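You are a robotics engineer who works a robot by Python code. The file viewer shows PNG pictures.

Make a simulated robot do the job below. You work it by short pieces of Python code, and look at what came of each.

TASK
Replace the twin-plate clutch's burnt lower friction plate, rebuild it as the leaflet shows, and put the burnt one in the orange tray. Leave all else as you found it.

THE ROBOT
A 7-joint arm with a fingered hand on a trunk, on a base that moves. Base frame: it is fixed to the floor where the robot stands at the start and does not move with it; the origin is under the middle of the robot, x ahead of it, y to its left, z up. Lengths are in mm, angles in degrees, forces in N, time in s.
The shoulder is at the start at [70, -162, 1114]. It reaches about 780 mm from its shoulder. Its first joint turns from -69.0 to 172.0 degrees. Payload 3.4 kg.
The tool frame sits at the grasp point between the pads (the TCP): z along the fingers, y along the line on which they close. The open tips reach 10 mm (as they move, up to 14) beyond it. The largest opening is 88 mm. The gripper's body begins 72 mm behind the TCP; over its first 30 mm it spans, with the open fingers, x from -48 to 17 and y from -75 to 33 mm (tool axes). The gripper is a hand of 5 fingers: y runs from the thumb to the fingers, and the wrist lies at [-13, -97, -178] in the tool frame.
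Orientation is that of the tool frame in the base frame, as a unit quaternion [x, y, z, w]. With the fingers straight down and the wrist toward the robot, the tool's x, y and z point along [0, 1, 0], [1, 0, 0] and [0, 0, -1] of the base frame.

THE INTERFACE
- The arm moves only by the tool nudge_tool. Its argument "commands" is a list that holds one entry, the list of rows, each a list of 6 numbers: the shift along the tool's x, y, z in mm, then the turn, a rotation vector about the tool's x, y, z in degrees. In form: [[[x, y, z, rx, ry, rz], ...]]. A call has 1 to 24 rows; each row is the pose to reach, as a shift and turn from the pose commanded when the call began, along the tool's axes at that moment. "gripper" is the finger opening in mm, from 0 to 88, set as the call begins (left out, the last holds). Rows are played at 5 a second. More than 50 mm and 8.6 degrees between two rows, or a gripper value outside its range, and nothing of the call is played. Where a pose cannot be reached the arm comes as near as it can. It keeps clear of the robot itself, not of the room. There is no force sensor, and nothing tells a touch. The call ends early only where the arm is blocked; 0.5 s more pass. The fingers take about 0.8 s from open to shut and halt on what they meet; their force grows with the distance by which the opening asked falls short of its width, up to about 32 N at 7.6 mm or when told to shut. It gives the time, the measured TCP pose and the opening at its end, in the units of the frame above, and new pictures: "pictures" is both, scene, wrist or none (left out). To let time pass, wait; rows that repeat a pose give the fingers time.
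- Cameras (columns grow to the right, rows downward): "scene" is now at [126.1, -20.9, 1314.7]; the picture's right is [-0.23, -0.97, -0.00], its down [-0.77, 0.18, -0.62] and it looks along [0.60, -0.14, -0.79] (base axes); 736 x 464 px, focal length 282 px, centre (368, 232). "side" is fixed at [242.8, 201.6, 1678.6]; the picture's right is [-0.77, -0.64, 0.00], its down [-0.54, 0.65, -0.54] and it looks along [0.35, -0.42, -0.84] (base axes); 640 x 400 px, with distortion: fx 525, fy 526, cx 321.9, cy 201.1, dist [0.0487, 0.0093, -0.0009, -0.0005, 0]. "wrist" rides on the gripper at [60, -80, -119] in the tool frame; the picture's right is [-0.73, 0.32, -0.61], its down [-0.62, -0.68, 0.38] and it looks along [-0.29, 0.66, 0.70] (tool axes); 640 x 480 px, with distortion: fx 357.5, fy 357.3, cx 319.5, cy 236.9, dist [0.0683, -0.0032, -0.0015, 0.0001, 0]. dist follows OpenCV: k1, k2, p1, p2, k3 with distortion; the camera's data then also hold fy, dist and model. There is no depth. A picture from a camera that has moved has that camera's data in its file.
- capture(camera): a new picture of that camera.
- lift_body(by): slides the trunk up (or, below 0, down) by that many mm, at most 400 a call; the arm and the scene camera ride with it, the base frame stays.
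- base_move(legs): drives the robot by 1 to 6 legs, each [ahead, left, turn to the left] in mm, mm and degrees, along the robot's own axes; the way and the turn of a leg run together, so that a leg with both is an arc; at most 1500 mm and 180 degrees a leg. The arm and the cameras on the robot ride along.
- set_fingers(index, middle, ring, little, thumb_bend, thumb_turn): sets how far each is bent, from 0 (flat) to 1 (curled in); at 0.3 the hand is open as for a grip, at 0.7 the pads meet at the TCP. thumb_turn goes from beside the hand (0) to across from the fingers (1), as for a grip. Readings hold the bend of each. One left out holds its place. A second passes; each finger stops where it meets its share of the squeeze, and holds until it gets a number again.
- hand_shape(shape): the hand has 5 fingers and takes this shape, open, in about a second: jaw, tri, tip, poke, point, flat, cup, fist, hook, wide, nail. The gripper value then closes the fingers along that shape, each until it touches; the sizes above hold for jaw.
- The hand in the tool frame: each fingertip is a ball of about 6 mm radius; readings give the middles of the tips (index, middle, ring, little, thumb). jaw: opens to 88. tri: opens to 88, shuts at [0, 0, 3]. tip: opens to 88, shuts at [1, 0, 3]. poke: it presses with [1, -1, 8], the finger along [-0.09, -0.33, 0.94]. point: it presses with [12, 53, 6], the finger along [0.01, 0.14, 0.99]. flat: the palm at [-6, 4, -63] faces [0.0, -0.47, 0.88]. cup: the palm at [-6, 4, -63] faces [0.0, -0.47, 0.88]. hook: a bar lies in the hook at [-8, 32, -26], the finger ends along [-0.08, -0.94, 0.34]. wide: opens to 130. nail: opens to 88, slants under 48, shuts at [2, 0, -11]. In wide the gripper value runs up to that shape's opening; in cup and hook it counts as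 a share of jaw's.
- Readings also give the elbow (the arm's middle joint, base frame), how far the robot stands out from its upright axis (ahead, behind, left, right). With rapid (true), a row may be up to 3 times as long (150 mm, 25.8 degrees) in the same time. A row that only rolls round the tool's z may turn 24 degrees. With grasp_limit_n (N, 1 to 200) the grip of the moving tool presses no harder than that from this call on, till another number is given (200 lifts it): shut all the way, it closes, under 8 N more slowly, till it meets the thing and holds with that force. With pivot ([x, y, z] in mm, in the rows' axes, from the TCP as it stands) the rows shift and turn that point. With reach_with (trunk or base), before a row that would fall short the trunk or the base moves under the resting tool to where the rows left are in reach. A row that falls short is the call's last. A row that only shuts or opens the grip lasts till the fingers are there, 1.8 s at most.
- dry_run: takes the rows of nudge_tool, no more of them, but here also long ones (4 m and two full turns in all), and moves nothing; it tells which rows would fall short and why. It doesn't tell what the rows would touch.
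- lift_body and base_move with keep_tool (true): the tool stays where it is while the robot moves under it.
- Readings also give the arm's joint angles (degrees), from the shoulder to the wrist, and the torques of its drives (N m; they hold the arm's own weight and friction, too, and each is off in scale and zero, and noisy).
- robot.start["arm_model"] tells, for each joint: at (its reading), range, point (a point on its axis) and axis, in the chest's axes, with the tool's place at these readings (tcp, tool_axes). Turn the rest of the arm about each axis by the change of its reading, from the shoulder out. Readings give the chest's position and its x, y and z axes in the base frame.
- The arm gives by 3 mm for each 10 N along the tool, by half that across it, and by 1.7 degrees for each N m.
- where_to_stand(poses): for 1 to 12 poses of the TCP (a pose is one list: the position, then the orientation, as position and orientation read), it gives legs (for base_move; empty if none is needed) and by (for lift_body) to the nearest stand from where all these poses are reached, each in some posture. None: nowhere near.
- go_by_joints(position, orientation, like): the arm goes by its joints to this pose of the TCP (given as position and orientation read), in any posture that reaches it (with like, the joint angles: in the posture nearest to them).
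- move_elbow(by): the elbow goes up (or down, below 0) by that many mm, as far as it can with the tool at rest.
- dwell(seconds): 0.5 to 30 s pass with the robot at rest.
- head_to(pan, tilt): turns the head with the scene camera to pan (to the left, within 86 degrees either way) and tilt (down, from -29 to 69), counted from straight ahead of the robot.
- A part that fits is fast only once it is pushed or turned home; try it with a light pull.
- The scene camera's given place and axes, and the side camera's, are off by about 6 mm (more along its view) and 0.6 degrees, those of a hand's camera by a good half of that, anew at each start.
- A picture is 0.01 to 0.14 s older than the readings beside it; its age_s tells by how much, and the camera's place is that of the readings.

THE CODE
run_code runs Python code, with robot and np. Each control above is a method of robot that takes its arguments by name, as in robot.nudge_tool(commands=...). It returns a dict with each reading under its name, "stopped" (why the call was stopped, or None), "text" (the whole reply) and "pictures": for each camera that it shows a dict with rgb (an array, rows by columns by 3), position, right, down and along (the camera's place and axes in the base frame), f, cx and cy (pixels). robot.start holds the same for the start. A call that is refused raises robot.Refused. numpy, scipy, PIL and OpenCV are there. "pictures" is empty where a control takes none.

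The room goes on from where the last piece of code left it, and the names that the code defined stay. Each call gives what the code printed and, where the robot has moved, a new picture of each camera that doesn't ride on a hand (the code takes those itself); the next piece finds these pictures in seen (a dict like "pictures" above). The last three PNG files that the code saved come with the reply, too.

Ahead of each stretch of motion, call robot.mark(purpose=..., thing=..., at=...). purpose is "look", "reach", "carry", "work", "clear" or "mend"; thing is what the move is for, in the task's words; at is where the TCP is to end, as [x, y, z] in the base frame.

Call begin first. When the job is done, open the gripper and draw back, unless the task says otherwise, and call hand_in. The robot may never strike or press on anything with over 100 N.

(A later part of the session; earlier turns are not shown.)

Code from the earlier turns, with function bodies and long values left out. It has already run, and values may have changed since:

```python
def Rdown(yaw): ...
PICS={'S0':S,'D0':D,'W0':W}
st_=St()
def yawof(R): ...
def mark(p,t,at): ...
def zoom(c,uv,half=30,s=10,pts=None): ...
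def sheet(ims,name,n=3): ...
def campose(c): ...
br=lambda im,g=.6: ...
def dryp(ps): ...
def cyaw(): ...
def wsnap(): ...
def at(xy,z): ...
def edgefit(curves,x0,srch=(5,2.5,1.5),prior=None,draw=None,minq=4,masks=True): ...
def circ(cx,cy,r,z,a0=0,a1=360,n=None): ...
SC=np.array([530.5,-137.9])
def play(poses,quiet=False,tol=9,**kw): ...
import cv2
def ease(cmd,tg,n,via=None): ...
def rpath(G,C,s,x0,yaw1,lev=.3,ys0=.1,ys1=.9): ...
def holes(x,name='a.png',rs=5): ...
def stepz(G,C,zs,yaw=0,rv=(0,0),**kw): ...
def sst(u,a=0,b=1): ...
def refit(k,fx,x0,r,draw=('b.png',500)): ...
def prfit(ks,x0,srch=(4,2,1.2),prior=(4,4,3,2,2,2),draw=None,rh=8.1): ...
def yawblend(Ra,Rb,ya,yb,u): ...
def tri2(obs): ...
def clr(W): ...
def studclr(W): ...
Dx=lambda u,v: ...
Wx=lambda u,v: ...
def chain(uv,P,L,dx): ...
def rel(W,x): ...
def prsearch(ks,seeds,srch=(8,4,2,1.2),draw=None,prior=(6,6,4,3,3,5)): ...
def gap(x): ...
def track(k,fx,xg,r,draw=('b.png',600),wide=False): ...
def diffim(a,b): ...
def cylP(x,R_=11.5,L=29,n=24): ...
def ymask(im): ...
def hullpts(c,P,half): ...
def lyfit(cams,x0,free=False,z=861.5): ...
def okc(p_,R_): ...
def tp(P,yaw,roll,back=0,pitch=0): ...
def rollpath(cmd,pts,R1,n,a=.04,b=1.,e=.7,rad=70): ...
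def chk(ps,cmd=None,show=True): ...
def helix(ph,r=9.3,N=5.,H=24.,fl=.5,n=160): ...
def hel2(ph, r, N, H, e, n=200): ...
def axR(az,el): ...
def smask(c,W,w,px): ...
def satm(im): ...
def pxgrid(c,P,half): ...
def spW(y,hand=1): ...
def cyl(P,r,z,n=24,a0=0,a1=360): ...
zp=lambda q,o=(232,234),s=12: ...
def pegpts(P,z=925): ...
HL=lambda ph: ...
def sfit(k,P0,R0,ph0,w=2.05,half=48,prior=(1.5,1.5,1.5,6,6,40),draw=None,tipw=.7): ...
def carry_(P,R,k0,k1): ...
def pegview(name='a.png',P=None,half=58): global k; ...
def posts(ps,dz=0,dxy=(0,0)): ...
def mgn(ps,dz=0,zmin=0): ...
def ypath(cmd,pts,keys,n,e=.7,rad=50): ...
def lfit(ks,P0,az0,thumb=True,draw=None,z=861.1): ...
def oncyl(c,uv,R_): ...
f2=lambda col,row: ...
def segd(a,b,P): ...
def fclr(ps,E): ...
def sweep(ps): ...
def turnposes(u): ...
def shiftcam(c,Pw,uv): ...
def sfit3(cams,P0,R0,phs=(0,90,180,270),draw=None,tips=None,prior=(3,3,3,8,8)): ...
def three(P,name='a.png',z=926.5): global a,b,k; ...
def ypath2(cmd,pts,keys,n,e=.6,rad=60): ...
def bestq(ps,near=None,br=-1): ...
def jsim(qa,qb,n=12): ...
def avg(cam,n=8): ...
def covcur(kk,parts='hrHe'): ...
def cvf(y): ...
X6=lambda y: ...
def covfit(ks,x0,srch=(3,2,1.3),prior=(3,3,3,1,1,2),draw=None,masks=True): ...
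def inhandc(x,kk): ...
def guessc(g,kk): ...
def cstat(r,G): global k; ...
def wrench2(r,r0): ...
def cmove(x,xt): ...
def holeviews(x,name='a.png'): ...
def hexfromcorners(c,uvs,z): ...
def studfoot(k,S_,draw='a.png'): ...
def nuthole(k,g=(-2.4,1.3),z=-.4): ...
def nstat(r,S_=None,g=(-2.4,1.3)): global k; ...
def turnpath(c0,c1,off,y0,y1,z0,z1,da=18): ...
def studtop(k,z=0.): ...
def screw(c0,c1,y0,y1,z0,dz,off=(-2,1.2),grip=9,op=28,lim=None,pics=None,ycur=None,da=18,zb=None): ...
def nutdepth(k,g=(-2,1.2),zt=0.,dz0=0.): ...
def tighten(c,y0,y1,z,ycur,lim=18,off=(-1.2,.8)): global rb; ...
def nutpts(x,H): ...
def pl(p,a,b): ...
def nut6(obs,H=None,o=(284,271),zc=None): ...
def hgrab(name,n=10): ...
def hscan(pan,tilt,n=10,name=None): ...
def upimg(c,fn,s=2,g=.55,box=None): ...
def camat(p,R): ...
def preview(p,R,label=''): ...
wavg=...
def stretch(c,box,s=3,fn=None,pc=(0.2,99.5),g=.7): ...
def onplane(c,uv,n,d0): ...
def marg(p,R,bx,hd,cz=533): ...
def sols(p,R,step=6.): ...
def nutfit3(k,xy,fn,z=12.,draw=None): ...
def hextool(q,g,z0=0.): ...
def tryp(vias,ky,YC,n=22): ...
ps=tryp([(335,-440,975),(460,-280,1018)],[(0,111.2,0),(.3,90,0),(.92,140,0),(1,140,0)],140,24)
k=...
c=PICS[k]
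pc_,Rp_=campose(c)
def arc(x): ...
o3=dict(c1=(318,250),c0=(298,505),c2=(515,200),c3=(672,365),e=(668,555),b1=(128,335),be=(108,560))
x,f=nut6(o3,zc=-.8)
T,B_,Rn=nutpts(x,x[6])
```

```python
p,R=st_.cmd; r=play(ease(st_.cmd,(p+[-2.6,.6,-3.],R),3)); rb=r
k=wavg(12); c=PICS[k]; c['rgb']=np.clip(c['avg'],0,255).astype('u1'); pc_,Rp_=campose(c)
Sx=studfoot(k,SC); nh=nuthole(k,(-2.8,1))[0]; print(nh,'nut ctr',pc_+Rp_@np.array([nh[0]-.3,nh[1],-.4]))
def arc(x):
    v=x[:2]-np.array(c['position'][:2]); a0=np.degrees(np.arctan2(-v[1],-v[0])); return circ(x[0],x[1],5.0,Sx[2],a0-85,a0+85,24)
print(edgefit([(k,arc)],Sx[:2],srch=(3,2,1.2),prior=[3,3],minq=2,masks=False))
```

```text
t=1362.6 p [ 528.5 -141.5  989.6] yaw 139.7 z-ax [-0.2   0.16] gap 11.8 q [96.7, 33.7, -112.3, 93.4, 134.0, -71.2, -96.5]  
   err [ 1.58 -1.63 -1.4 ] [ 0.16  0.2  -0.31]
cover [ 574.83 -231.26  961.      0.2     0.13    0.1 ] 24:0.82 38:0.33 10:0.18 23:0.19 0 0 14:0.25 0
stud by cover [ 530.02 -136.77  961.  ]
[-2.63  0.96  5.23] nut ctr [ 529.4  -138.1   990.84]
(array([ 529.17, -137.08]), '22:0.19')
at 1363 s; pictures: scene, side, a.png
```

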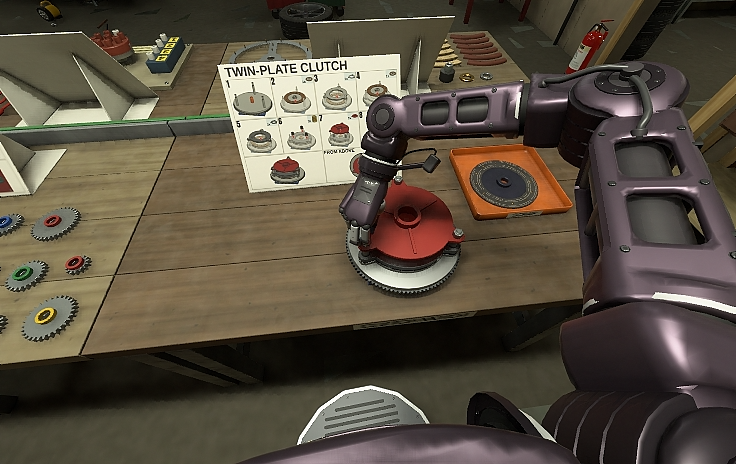

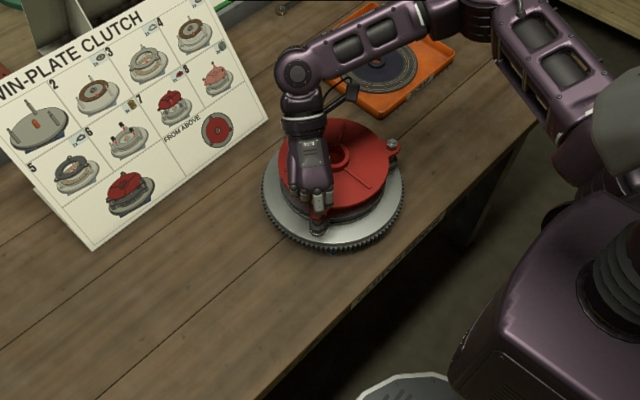

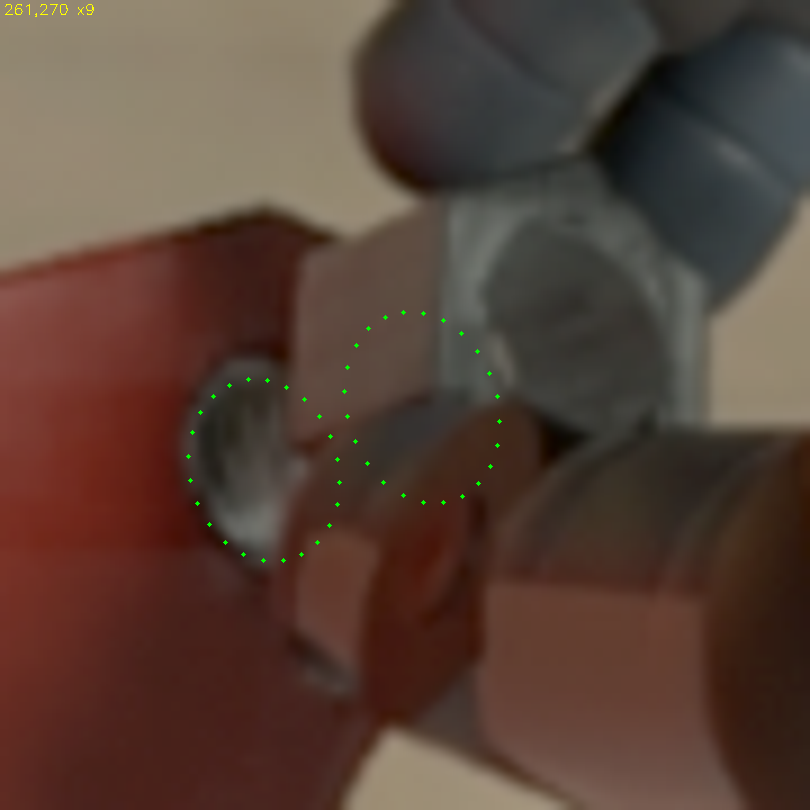

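```python
p,R=st_.cmd; k1=k
r=play([(p+[.1,1.0,-dz],R) for dz in (1,2.5,4.5,7)])
k=nstat(r,g=(-2.8,1)); print(r['fingertips'])
sheet([zoom(dict(PICS[q],rgb=br(PICS[q]['rgb'],.5)),(312,308),40,9) for q in (k1,k)],'a.png',2)
```

```text
t=1363.8 p [ 528.1 -139.7  982.4] yaw 139.8 z-ax [-0.1   0.21] gap 12.0 q [95.8, 33.4, -112.4, 93.1, 133.4, -70.6, -96.6]  
   err [ 1.08 -0.83 -1.6 ] [ 0.21  0.1  -0.2 ]
W615 TCP [ 528.  -138.6  980. ] cmd [ 527.  -138.9  984. ] hole [-3.01  1.78  5.51] 42:0.24 gap 12.0 F [ 2.72  1.73 -0.51 -0.27  0.54  0.32]
[[7.3, 9.8, 3.3], [-7.1, 12.1, 3.0], [-21.7, -4.4, -55.7], [-30.8, -4.0, -60.0], [-0.7, -11.6, 1.7]]
at 1364 s; pictures: scene, side, a.png
```

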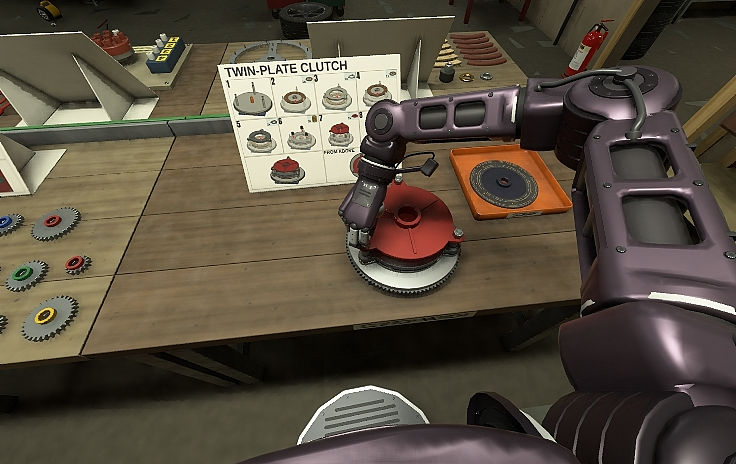

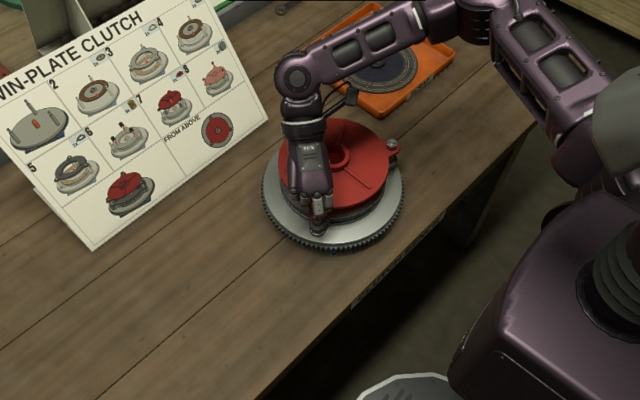

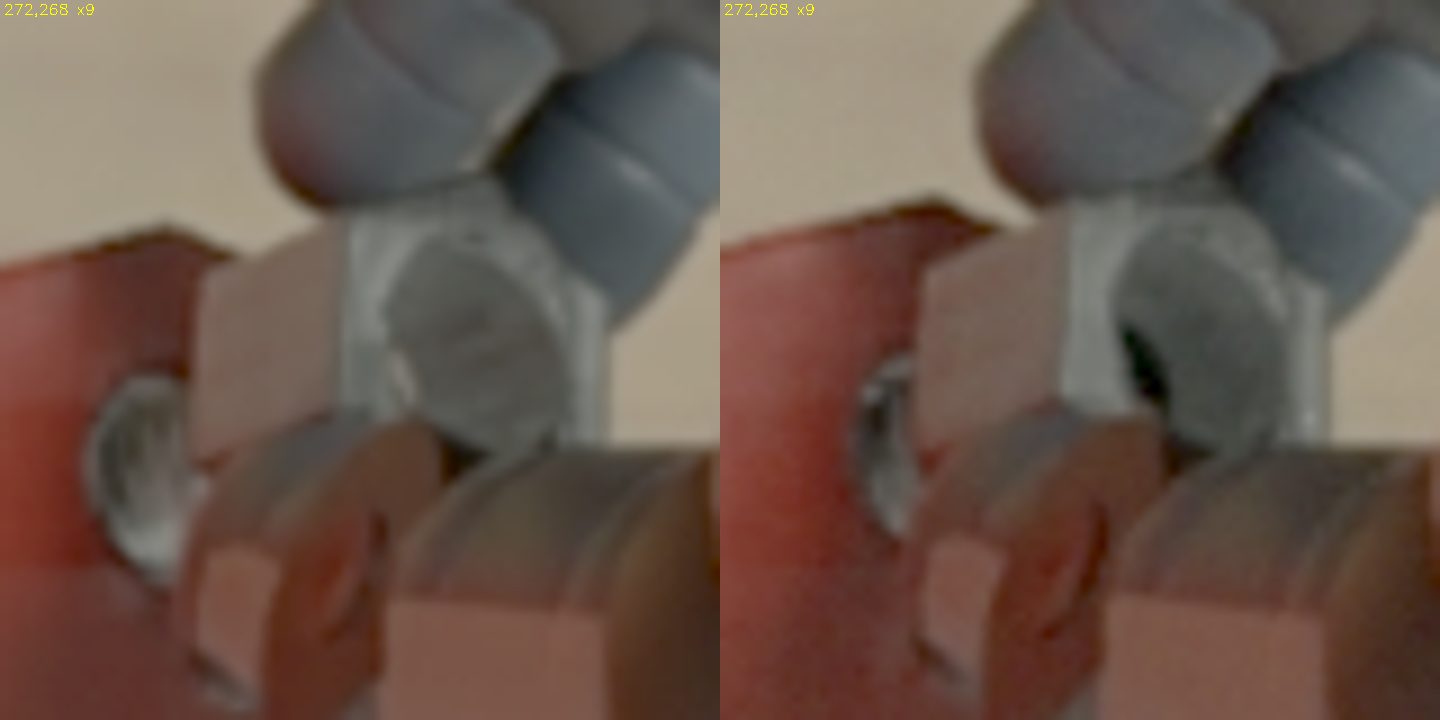

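```python
p,R=st_.cmd
r=play([(p+[.3,-.2,-dz],R) for dz in (2.5,5,7)])
k=nstat(r,g=(-2.8,1.4)); print(r['fingertips'])
sheet([studtop(q,z=-.4) for q in ('W554','W583',k)],'a.png',3)
off=np.array([-2.8,1.3]); CC0=(st_.cmd[0]+st_.cmd[1]@np.r_[off,0])[:2]; print(CC0)
for q,c in PICS.items():
    if q[0]=='W' and 'cmd' in c and np.linalg.norm(c['cmd'][0][:2]-SC)<12 and 960<c['cmd'][0][2]<1000 and c['cmd'][1][2,2]<-.99:
        print(q,round(yawof(c['tR'])),np.round(c['cmd'][0],1),np.round(campose(c)[0]-c['cmd'][0],1))
print(dryp(turnpath(CC0,CC0,off,140,-40,977,975.5)))
```

```text
t=1364.8 p [ 528.8 -139.   975.6] yaw 139.8 z-ax [-0.2   0.16] gap 11.8 q [94.9, 33.3, -112.4, 92.7, 133.0, -70.3, -97.0]  
   err [ 1.48  0.07 -1.4 ] [ 0.16  0.2  -0.2 ]
W616 TCP [ 528.6 -140.2  976.3] cmd [ 527.3 -139.1  977. ] hole [-2.55  1.    5.21] 42:0.28 gap 11.8 F [-0.15 -2.12 -0.19  0.11 -0.11 -0.01]
[[7.3, 9.8, 3.3], [-7.6, 11.2, 3.4], [-21.7, -4.4, -55.7], [-30.8, -4.0, -60.0], [-0.2, -11.5, 2.3]]
[ 528.12 -136.09]
W34 26 [ 529.9 -137.8  990. ] [ 1.1 -3.2 -0.6]
W35 26 [ 530.  -135.3  971. ] [-0.1 -1.7 -0.6]
W36 26 [ 530.  -135.3  971. ] [-0.2 -1.8 -0.8]
W37 176 [ 529.5 -136.3  971.8] [ 2.4 -2.4  0.4]
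W38 -20 [ 529.4 -135.2  971.6] [ 0.3  0.4 -0.9]
W39 176 [ 529.4 -135.2  972.6] [ 1.  -4.3  0.5]
W40 -20 [ 529.4 -135.2  972.6] [-0.3  0.4 -0.8]
W41 176 [ 529.4 -135.2  973.6] [ 1.3 -3.8 -0.5]
W42 -20 [ 529.4 -135.2  973.5] [ 0.6 -0.1 -0.3]
W43 176 [ 529.4 -135.2  974.5] [ 2.  -1.9 -0.7]
W44 -20 [ 529.4 -135.2  974.4] [-1.2  0.7 -0.3]
W45 176 [ 529.4 -135.2  975.4] [ 0.6 -2.7 -0.1]
W46 -20 [ 529.6 -137.   975. ] [-0.5 -1.3  0.5]
W47 176 [ 529.6 -137.   976. ] [0.5 1.4 0.4]
W48 176 [ 529.6 -137.   979. ] [-0.4  1.7 -1.8]
W49 -24 [ 529.8 -136.3  975.6] [-0.6  0.4 -0.3]
W50 100 [ 529.8 -136.3  976.6] [ 0.8 -1.6 -0.6]
W51 100 [ 529.8 -136.3  980. ] [-0.1 -0.7  0.9]
W613 140 [ 529.5 -140.5  994. ] [ 1.9 -0.5 -1. ]
W614 140 [ 526.9 -139.9  991. ] [ 1.3 -1.1 -0.6]
W615 140 [ 527.  -138.9  984. ] [-0.  -0.1 -1. ]
W616 140 [ 527.3 -139.1  977. ] [ 0.7 -0.5 -0.4]
every row is in reach
fingertips at the last pose, as now bent (base frame): [[542.0, -135.0, 972.0], [534.0, -148.0, 972.0], [514.0, -147.0, 1030.0], [507.0, -155.0, 1035.0], [521.0, -126.0, 973.0]]
at 1365 s; pictures: scene, side, a.png
```

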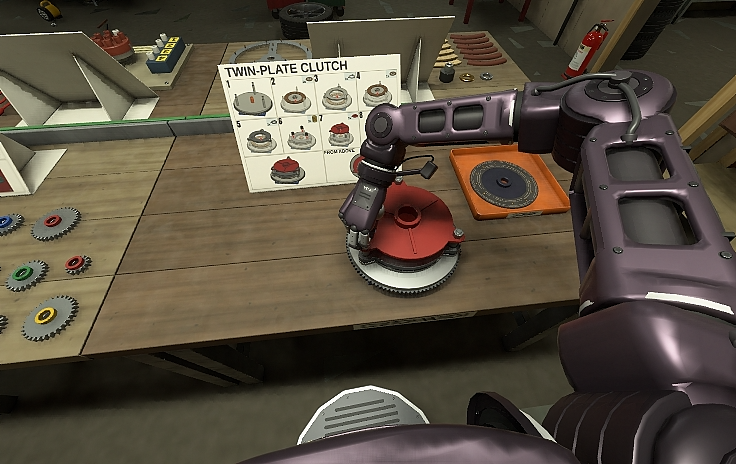

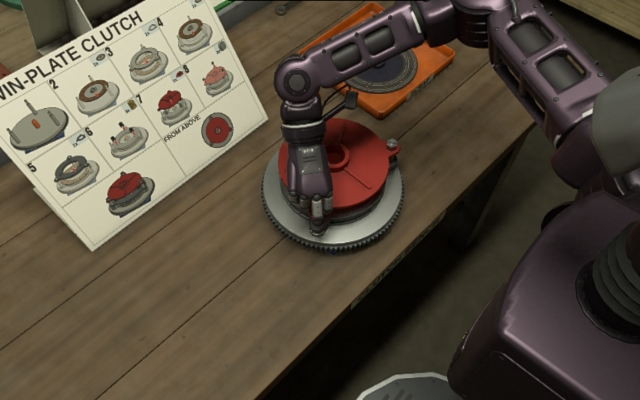

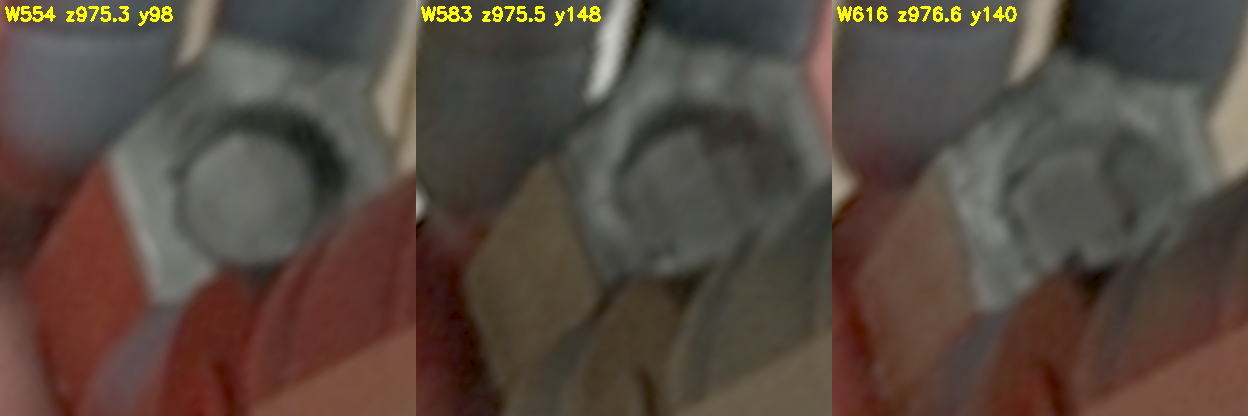

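```python
mark('work','third nut',at(SC,971))
CC1=np.array([529.1,-136.7])
ps=turnpath(CC0,CC1,off,140,-40,976.3,974.6); r=play(ps); k3=wsnap(); print(campose(PICS[k3])[0],r['fingertips'])
print(nutdepth(k3,g=(-2.8,1.4),zt=-.5,dz0=1)); print(nuthole(k3,(-2.8,1.4)))
sheet([studtop(q,z=-.4) for q in (k,k3,'W584')],'a.png',3)
```

```text
t=1367.8 p [ 531.2 -134.2  975.1] yaw -39.9 z-ax [0.11 0.3 ] gap 13.8 q [112.1, 12.0, -131.0, 125.9, 67.7, -80.8, 154.3]  
   err [ 1.3  -0.48  0.5 ] [ 0.3  -0.11  0.05]
[ 531.81 -134.4   974.23] [[6.6, 8.4, 2.2], [-8.2, 11.5, 3.0], [-21.7, -4.4, -55.7], [-30.8, -4.0, -60.0], [-1.0, -11.9, 1.7]]
(array([-3.44,  2.16, -0.51, 27.71,  2.7 ]), np.float64(22.3), 5.17)
(array([-3.3 ,  0.9 ,  5.32]), '51:0.21')
at 1368 s; pictures: scene, side, a.png
```

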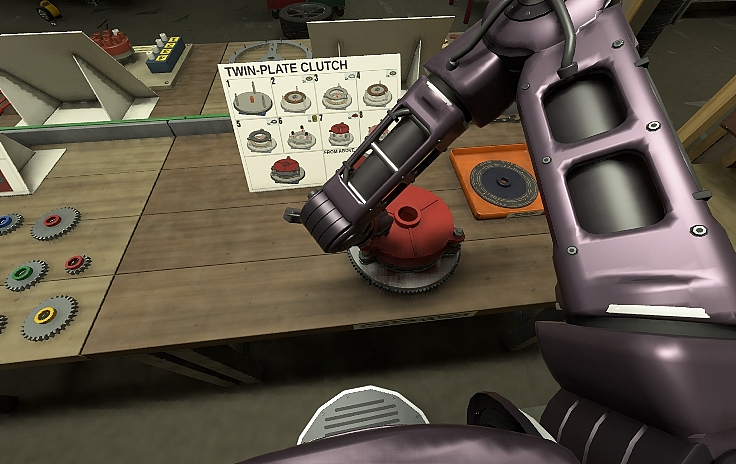

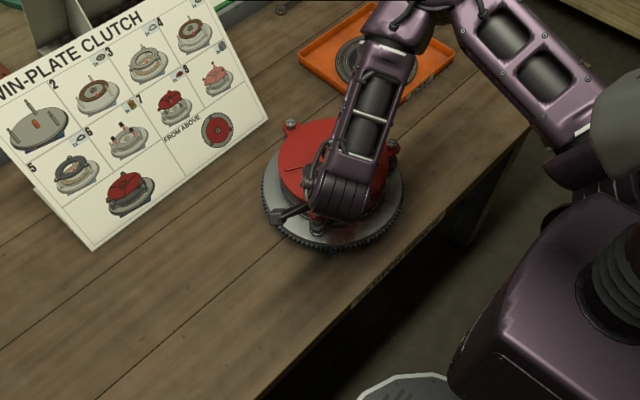

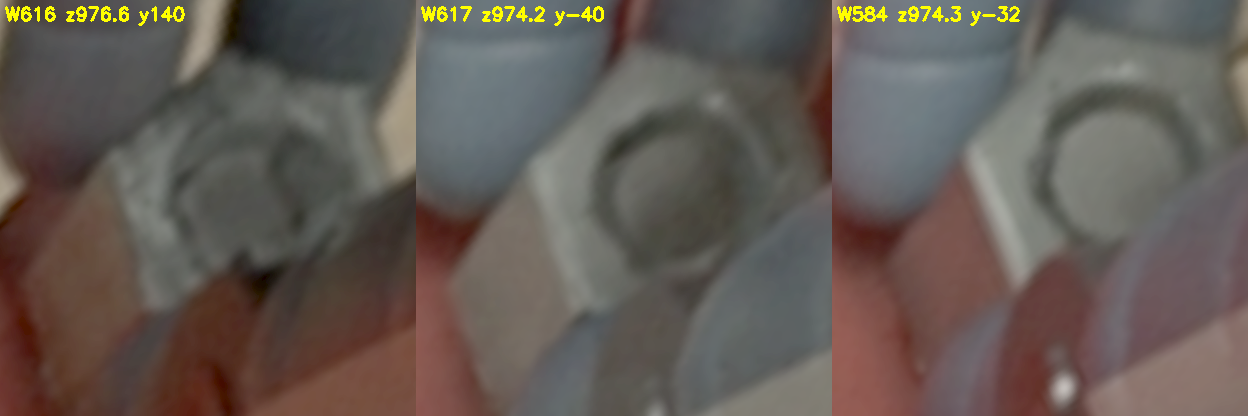

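```python
CC1=np.array([528.5,-136.6]); ks=[]
for z0 in (975.3,974.6,973.9): r=screw(CC0,CC1,140,-40,z0,1.0,pics=ks)
for q in ks: print(q,nutdepth(q,dz0=-.5))
sheet([studtop(q,z=-.4) for q in ks],'a.png',3)
```

```text
stroke z 975.3 gap 12.6 12.1 err [2.3 0.6 0.8] yaw -40.3 t 1376.4
stroke z 974.6 gap 12.0 12.0 err [ 0.9  0.7 -0.3] yaw -40.4 t 1385.0
stroke z 973.9 gap 12.4 9.6 err [ 0.9 -0.4 -0.1] yaw -40.4 t 1393.6
W618 (array([-2.51,  0.41, -1.26, 41.56, -0.87]), np.float64(8.3), 1.87)
W619 (array([-1.4 ,  1.47, -0.23, 10.95, -0.28]), np.float64(38.7), 6.28)
W620 (array([-1.57,  0.73, -1.19, -8.89,  0.13]), np.float64(58.5), 2.2)
W621 (array([-2.18,  0.22, -2.06, 43.6 , -1.31]), np.float64(6.0), 4.64)
W622 (array([-3.18,  0.91, -1.22, 44.69,  1.89]), np.float64(5.4), 2.02)
W623 (array([-2.36,  1.41, -0.89, 27.11, -0.17]), np.float64(22.5), 4.79)
at 1394 s; pictures: scene, side, a.png
```

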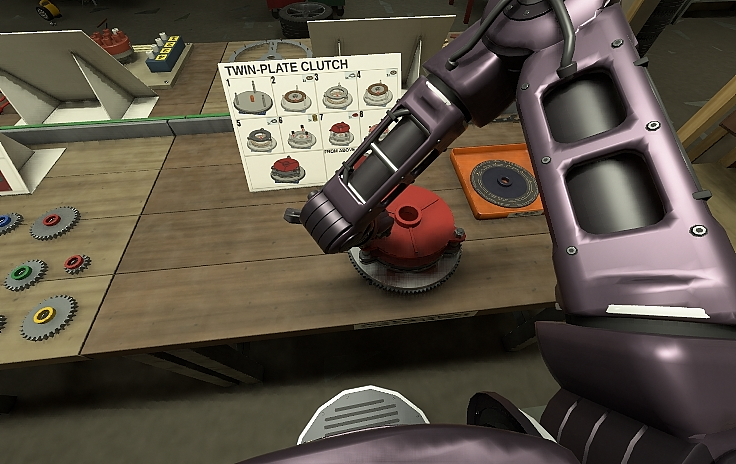

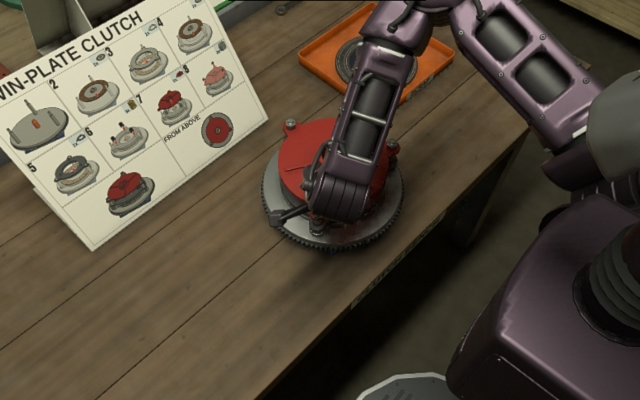

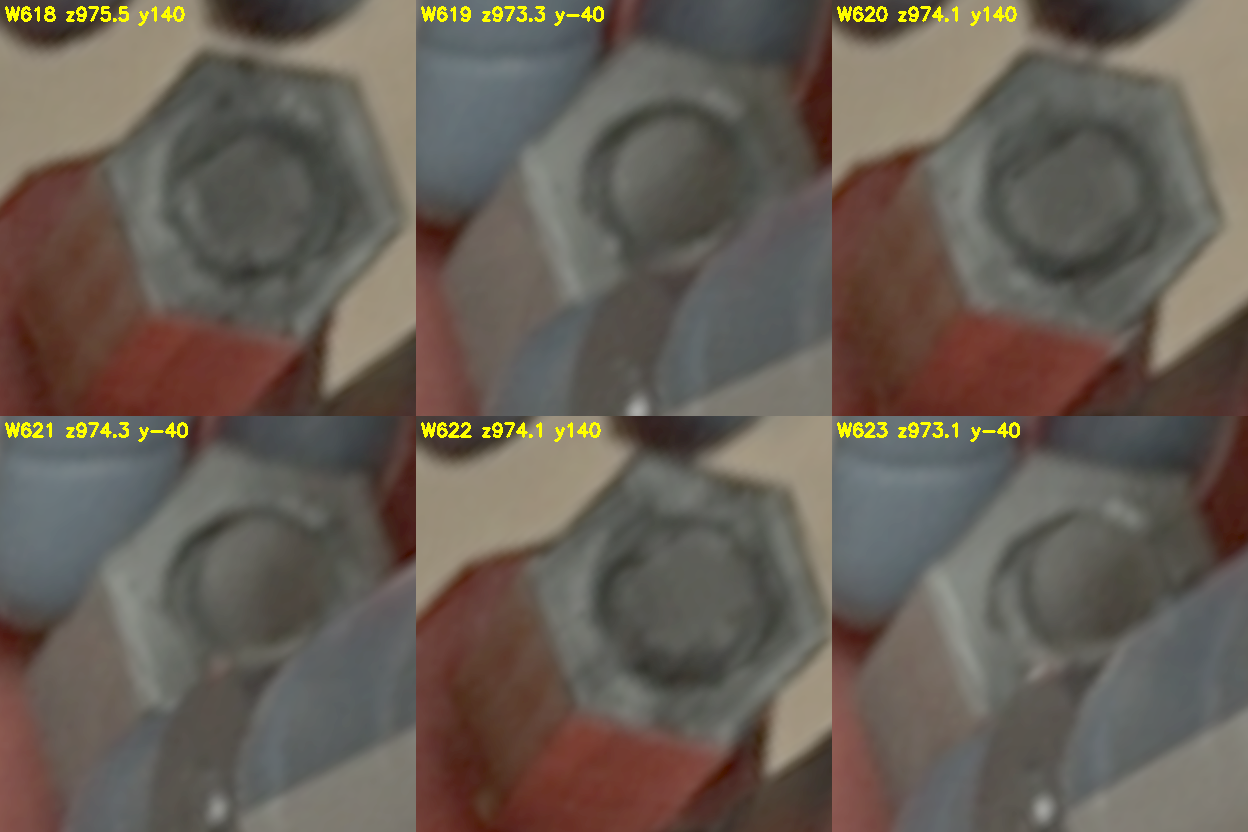

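```python
ks=[]
for z0,dz in ((973.1,1.),(972.4,.9),(971.8,.6)): r=screw(CC0,CC1,140,-40,z0,dz,pics=ks)
for q in ks: print(q,nutdepth(q,dz0=-2))
sheet([studtop(q,z=-.4) for q in ks],'a.png',3)
```

```text
stroke z 973.1 gap 14.6 13.5 err [ 1.7 -0.6 -0.2] yaw -40.3 t 1402.2
stroke z 972.4 gap 10.7 8.5 err [ 2.1 -0.8  0.6] yaw -40.1 t 1411.0
stroke z 971.8 gap 8.9 8.3 err [-0.3 -0.6  0.2] yaw -40.2 t 1419.6
W624 (array([ -2.11,   0.41,  -1.61, -16.14,  -1.98]), np.float64(5.9), 2.14)
W625 (array([-2.61,  3.15,  1.12, 35.3 , -1.51]), np.float64(14.4), 4.58)
W626 (array([ -2.47,   1.05,  -1.23, -12.85,  -1.23]), np.float64(2.8), 2.13)
W627 (array([ -2.55,   2.13,   0.28, -11.35,  -3.57]), np.float64(1.3), 3.92)
W628 (array([-2.73,  0.79, -1.54, 44.64,  1.17]), np.float64(5.2), 1.87)
W629 (array([-1.39,  1.43, -1.48,  8.66, -2.42]), np.float64(41.1), 5.0)
at 1420 s; pictures: scene, side, a.png
```

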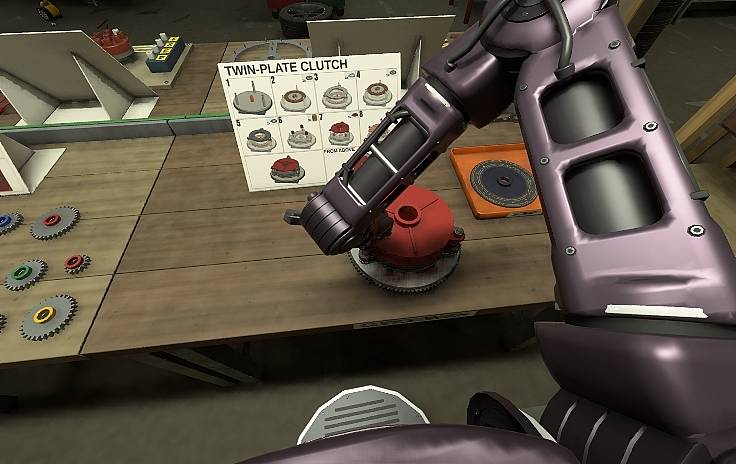

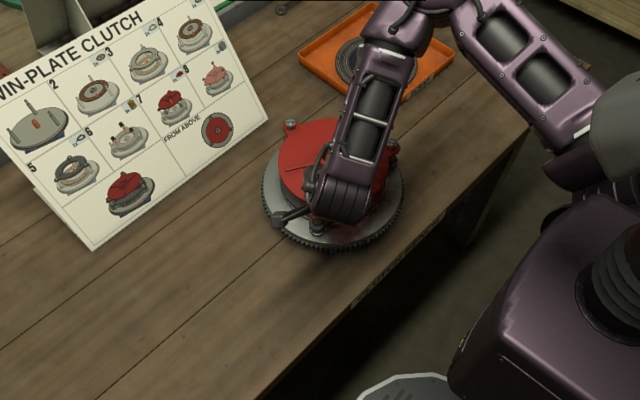

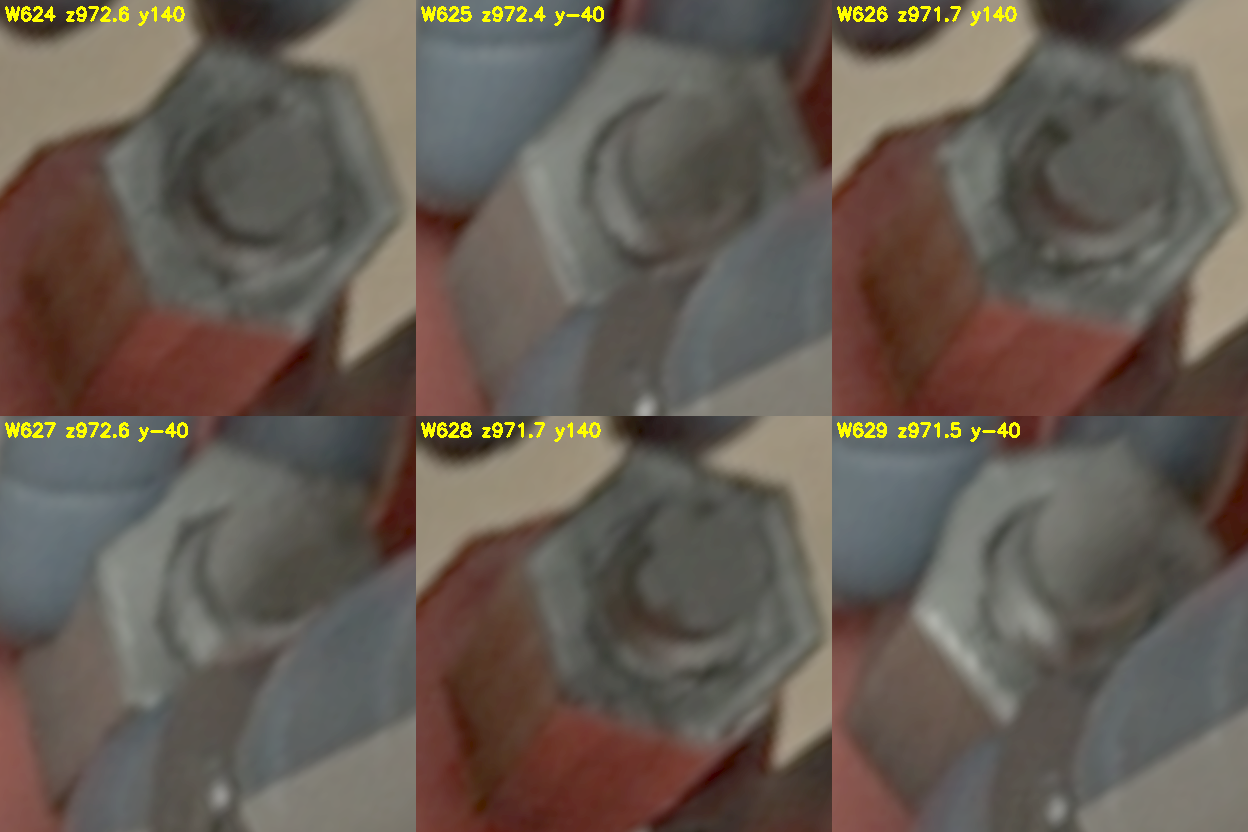

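```python
play([st_.cmd],gripper=28,quiet=True); kq=wsnap(); nd=nutdepth(kq,dz0=-2.8,zt=-.5); print(nd)
y0=(nd[1]-90+44+10)%60-10; print('y0',y0)
cC=np.array([528.4,-136.5])
print(dryp([(at(cC,971.3),Rdown(y0))]+turnpath(cC,cC,np.array([-1.2,.8]),y0,y0-40,971.3,971.3,10)+[(at(cC,975),Rdown(y0-40))]))
cv2.imwrite('b.png',studtop(kq)[...,::-1])
```

```text
(array([-0.03,  0.16, -4.09, 17.84, -2.05]), np.float64(32.2), 1.24)
y0 46.2
every row is in reach
fingertips at the last pose, as now bent (base frame): [[549.0, -128.0, 971.0], [550.0, -143.0, 971.0], [526.0, -159.0, 1021.0], [526.0, -169.0, 1026.0], [510.0, -140.0, 971.0]]
at 1428 s; pictures: scene, side, b.png
```

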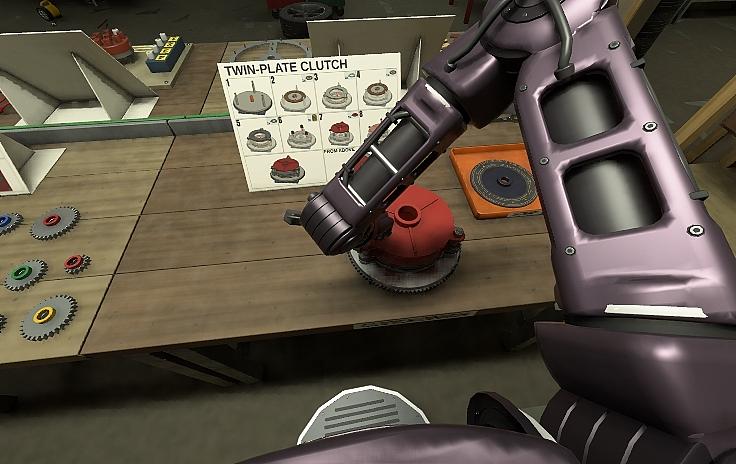

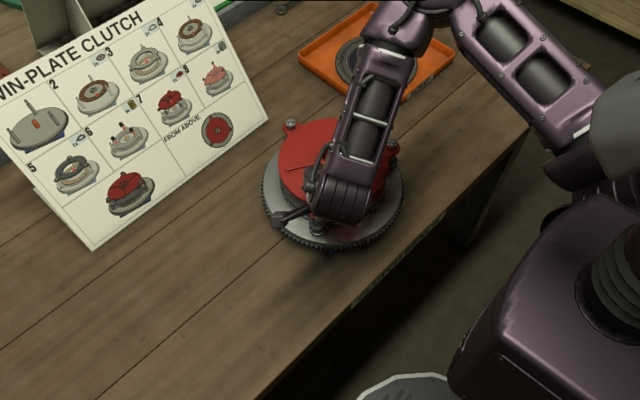

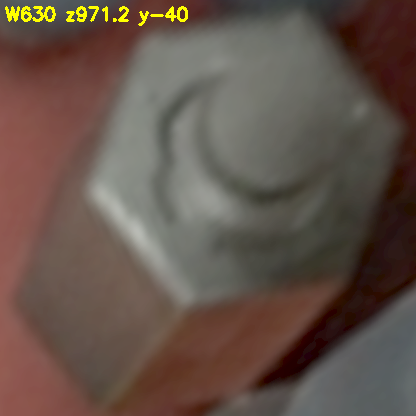

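```python
tighten(np.array([528.8,-136.4]),46,6,971.6,-40)
```

```text
turned: yaw 5.8 gap 6.9 F [ 0.31 -0.41 -4.13  0.21 -0.02  0.05]
pull: err [ 1.2 -1.9 -2. ] F [-2.68 -1.36  7.9   0.34  0.07  0.26]
W631 (array([-1.44,  1.49, -1.44, -0.37,  1.4 ]), np.float64(16.2), 4.96)
W634 (array([-0.86,  2.34,  1.88, 18.72, -2.23]), np.float64(17.0), 1.48)
at 1440 s; pictures: scene, side, a.png
```

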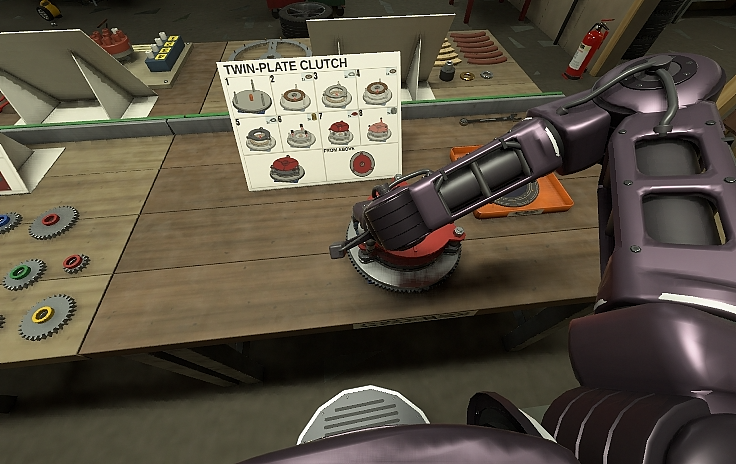

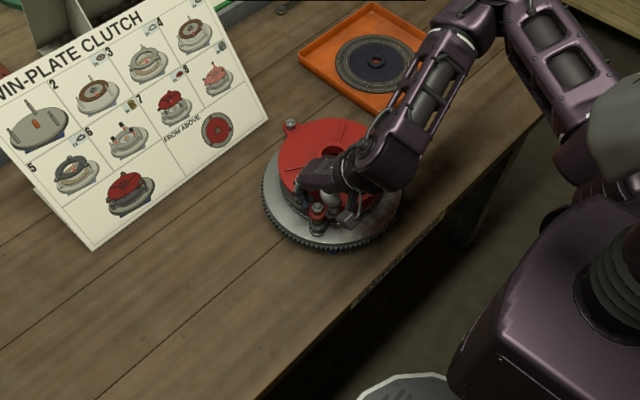

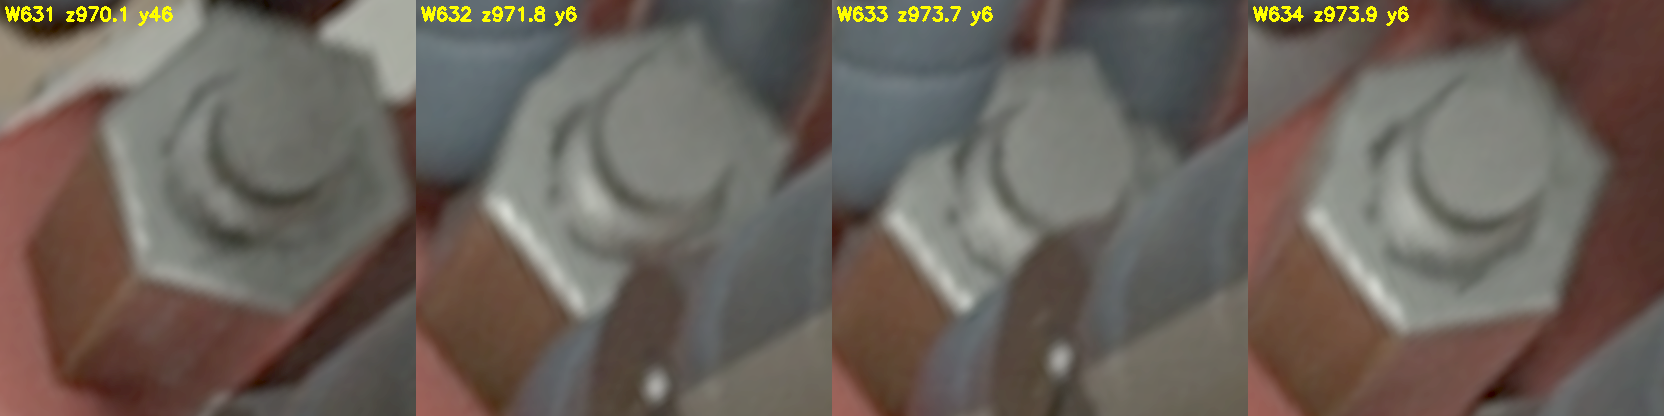

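```python
p,R=st_.cmd; print(p,cyaw())
for end,y_ in [((470,-60,1050),45),((450,-90,1040),50),((480,-30,1050),60)]:
    ps=ypath2(st_.cmd,[p+[0,0,45],end],[(0,6,0),(.2,8,0),(1,y_,0)],12,e=.6,rad=35); print(end,y_,chk(ps,show=False),dryp(ps).split('\n')[0][:150])
```

```text
[ 527.88 -135.29  974.6 ] 6.000000000000001
(470, -60, 1050) 45 [16.9  4.7] every row is in reach
(450, -90, 1040) 50 [16.2  5.2] would fall short: row 7, 8, 9, 10, 11, 12 (row 7: joint 4 at its end (1 is at the shoulder); short by 12.0 mm and 5.0 degrees; the last pose is in rea
(480, -30, 1050) 60 [20.5  6.4] every row is in reach
at 1440 s; pictures: scene, side
```

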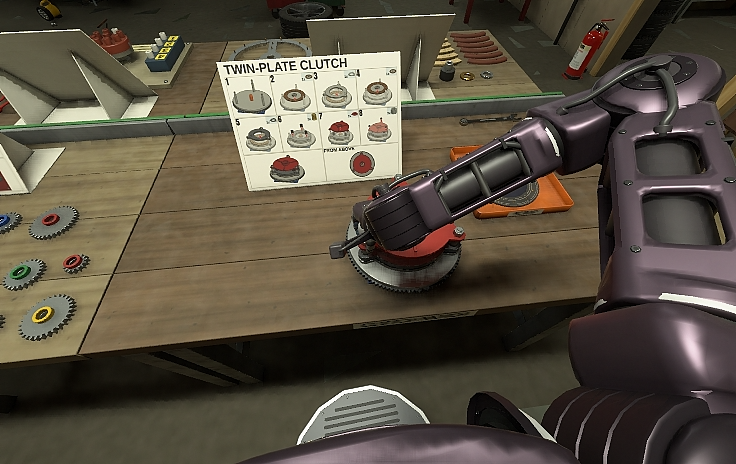

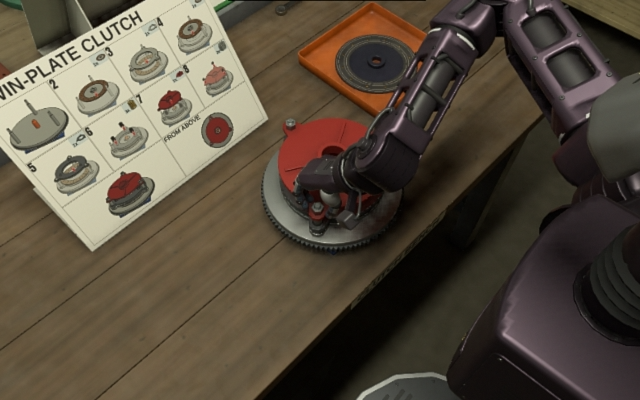

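```python
end=np.array([400,-450,1020.]); good=None
for vias,ky in [([p+[0,0,50],(510,-290,1035),end],[(0,6,0),(.08,7,0),(.5,45,0),(1,60,0)]),([p+[0,0,50],(530,-300,1035),end],[(0,6,0),(.08,7,0),(.4,55,0),(1,70,0)])]:
    ps=ypath2(st_.cmd,vias,ky,20,e=.6,rad=40); m=chk(ps,show=False); t=dryp(ps).split('\n')[0][:150]; print(m,t)
    if t.startswith('every') and m[1]<8.5 and good is None: good=ps
if good:
    ps=good; print([np.round(q[0]).tolist() for q in ps[:8]])
    n0=next(i for i,q in enumerate(ps) if q[0][2]>995)+1
    mark('clear','clutch',end); play(ps[:n0],quiet=True); r=play(ps[n0:],gripper=88,grasp_limit_n=200)
    k=wavg(8); upimg(PICS[k],'a.png',g=.7)
    c=hgrab('final',10); upimg(c,'b.png',4,.75,(200,40,600,330))
    cs=dict(avg=avg('side',10)); upimg(cs,'c.png',4,.75,(240,0,470,270))
```

```text
[27.   5.1] every row is in reach
[32.   6.3] every row is in reach
[[528.0, -135.0, 987.0], [528.0, -138.0, 1003.0], [526.0, -148.0, 1018.0], [525.0, -163.0, 1025.0], [523.0, -179.0, 1028.0], [521.0, -194.0, 1029.0], [519.0, -209.0, 1030.0], [518.0, -225.0, 1031.0]]
t=1446.0 p [ 402.2 -451.  1019.8] yaw 59.8 z-ax [-0.25 -0.05] gap 80.9 q [107.1, 109.5, -107.7, 113.5, 115.9, -71.5, -61.4]  
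   err [ 2.2 -1.  -0.2] [-0.05  0.25 -0.16]
at 1457 s; pictures: scene, side, a.png, b.png, c.png
```

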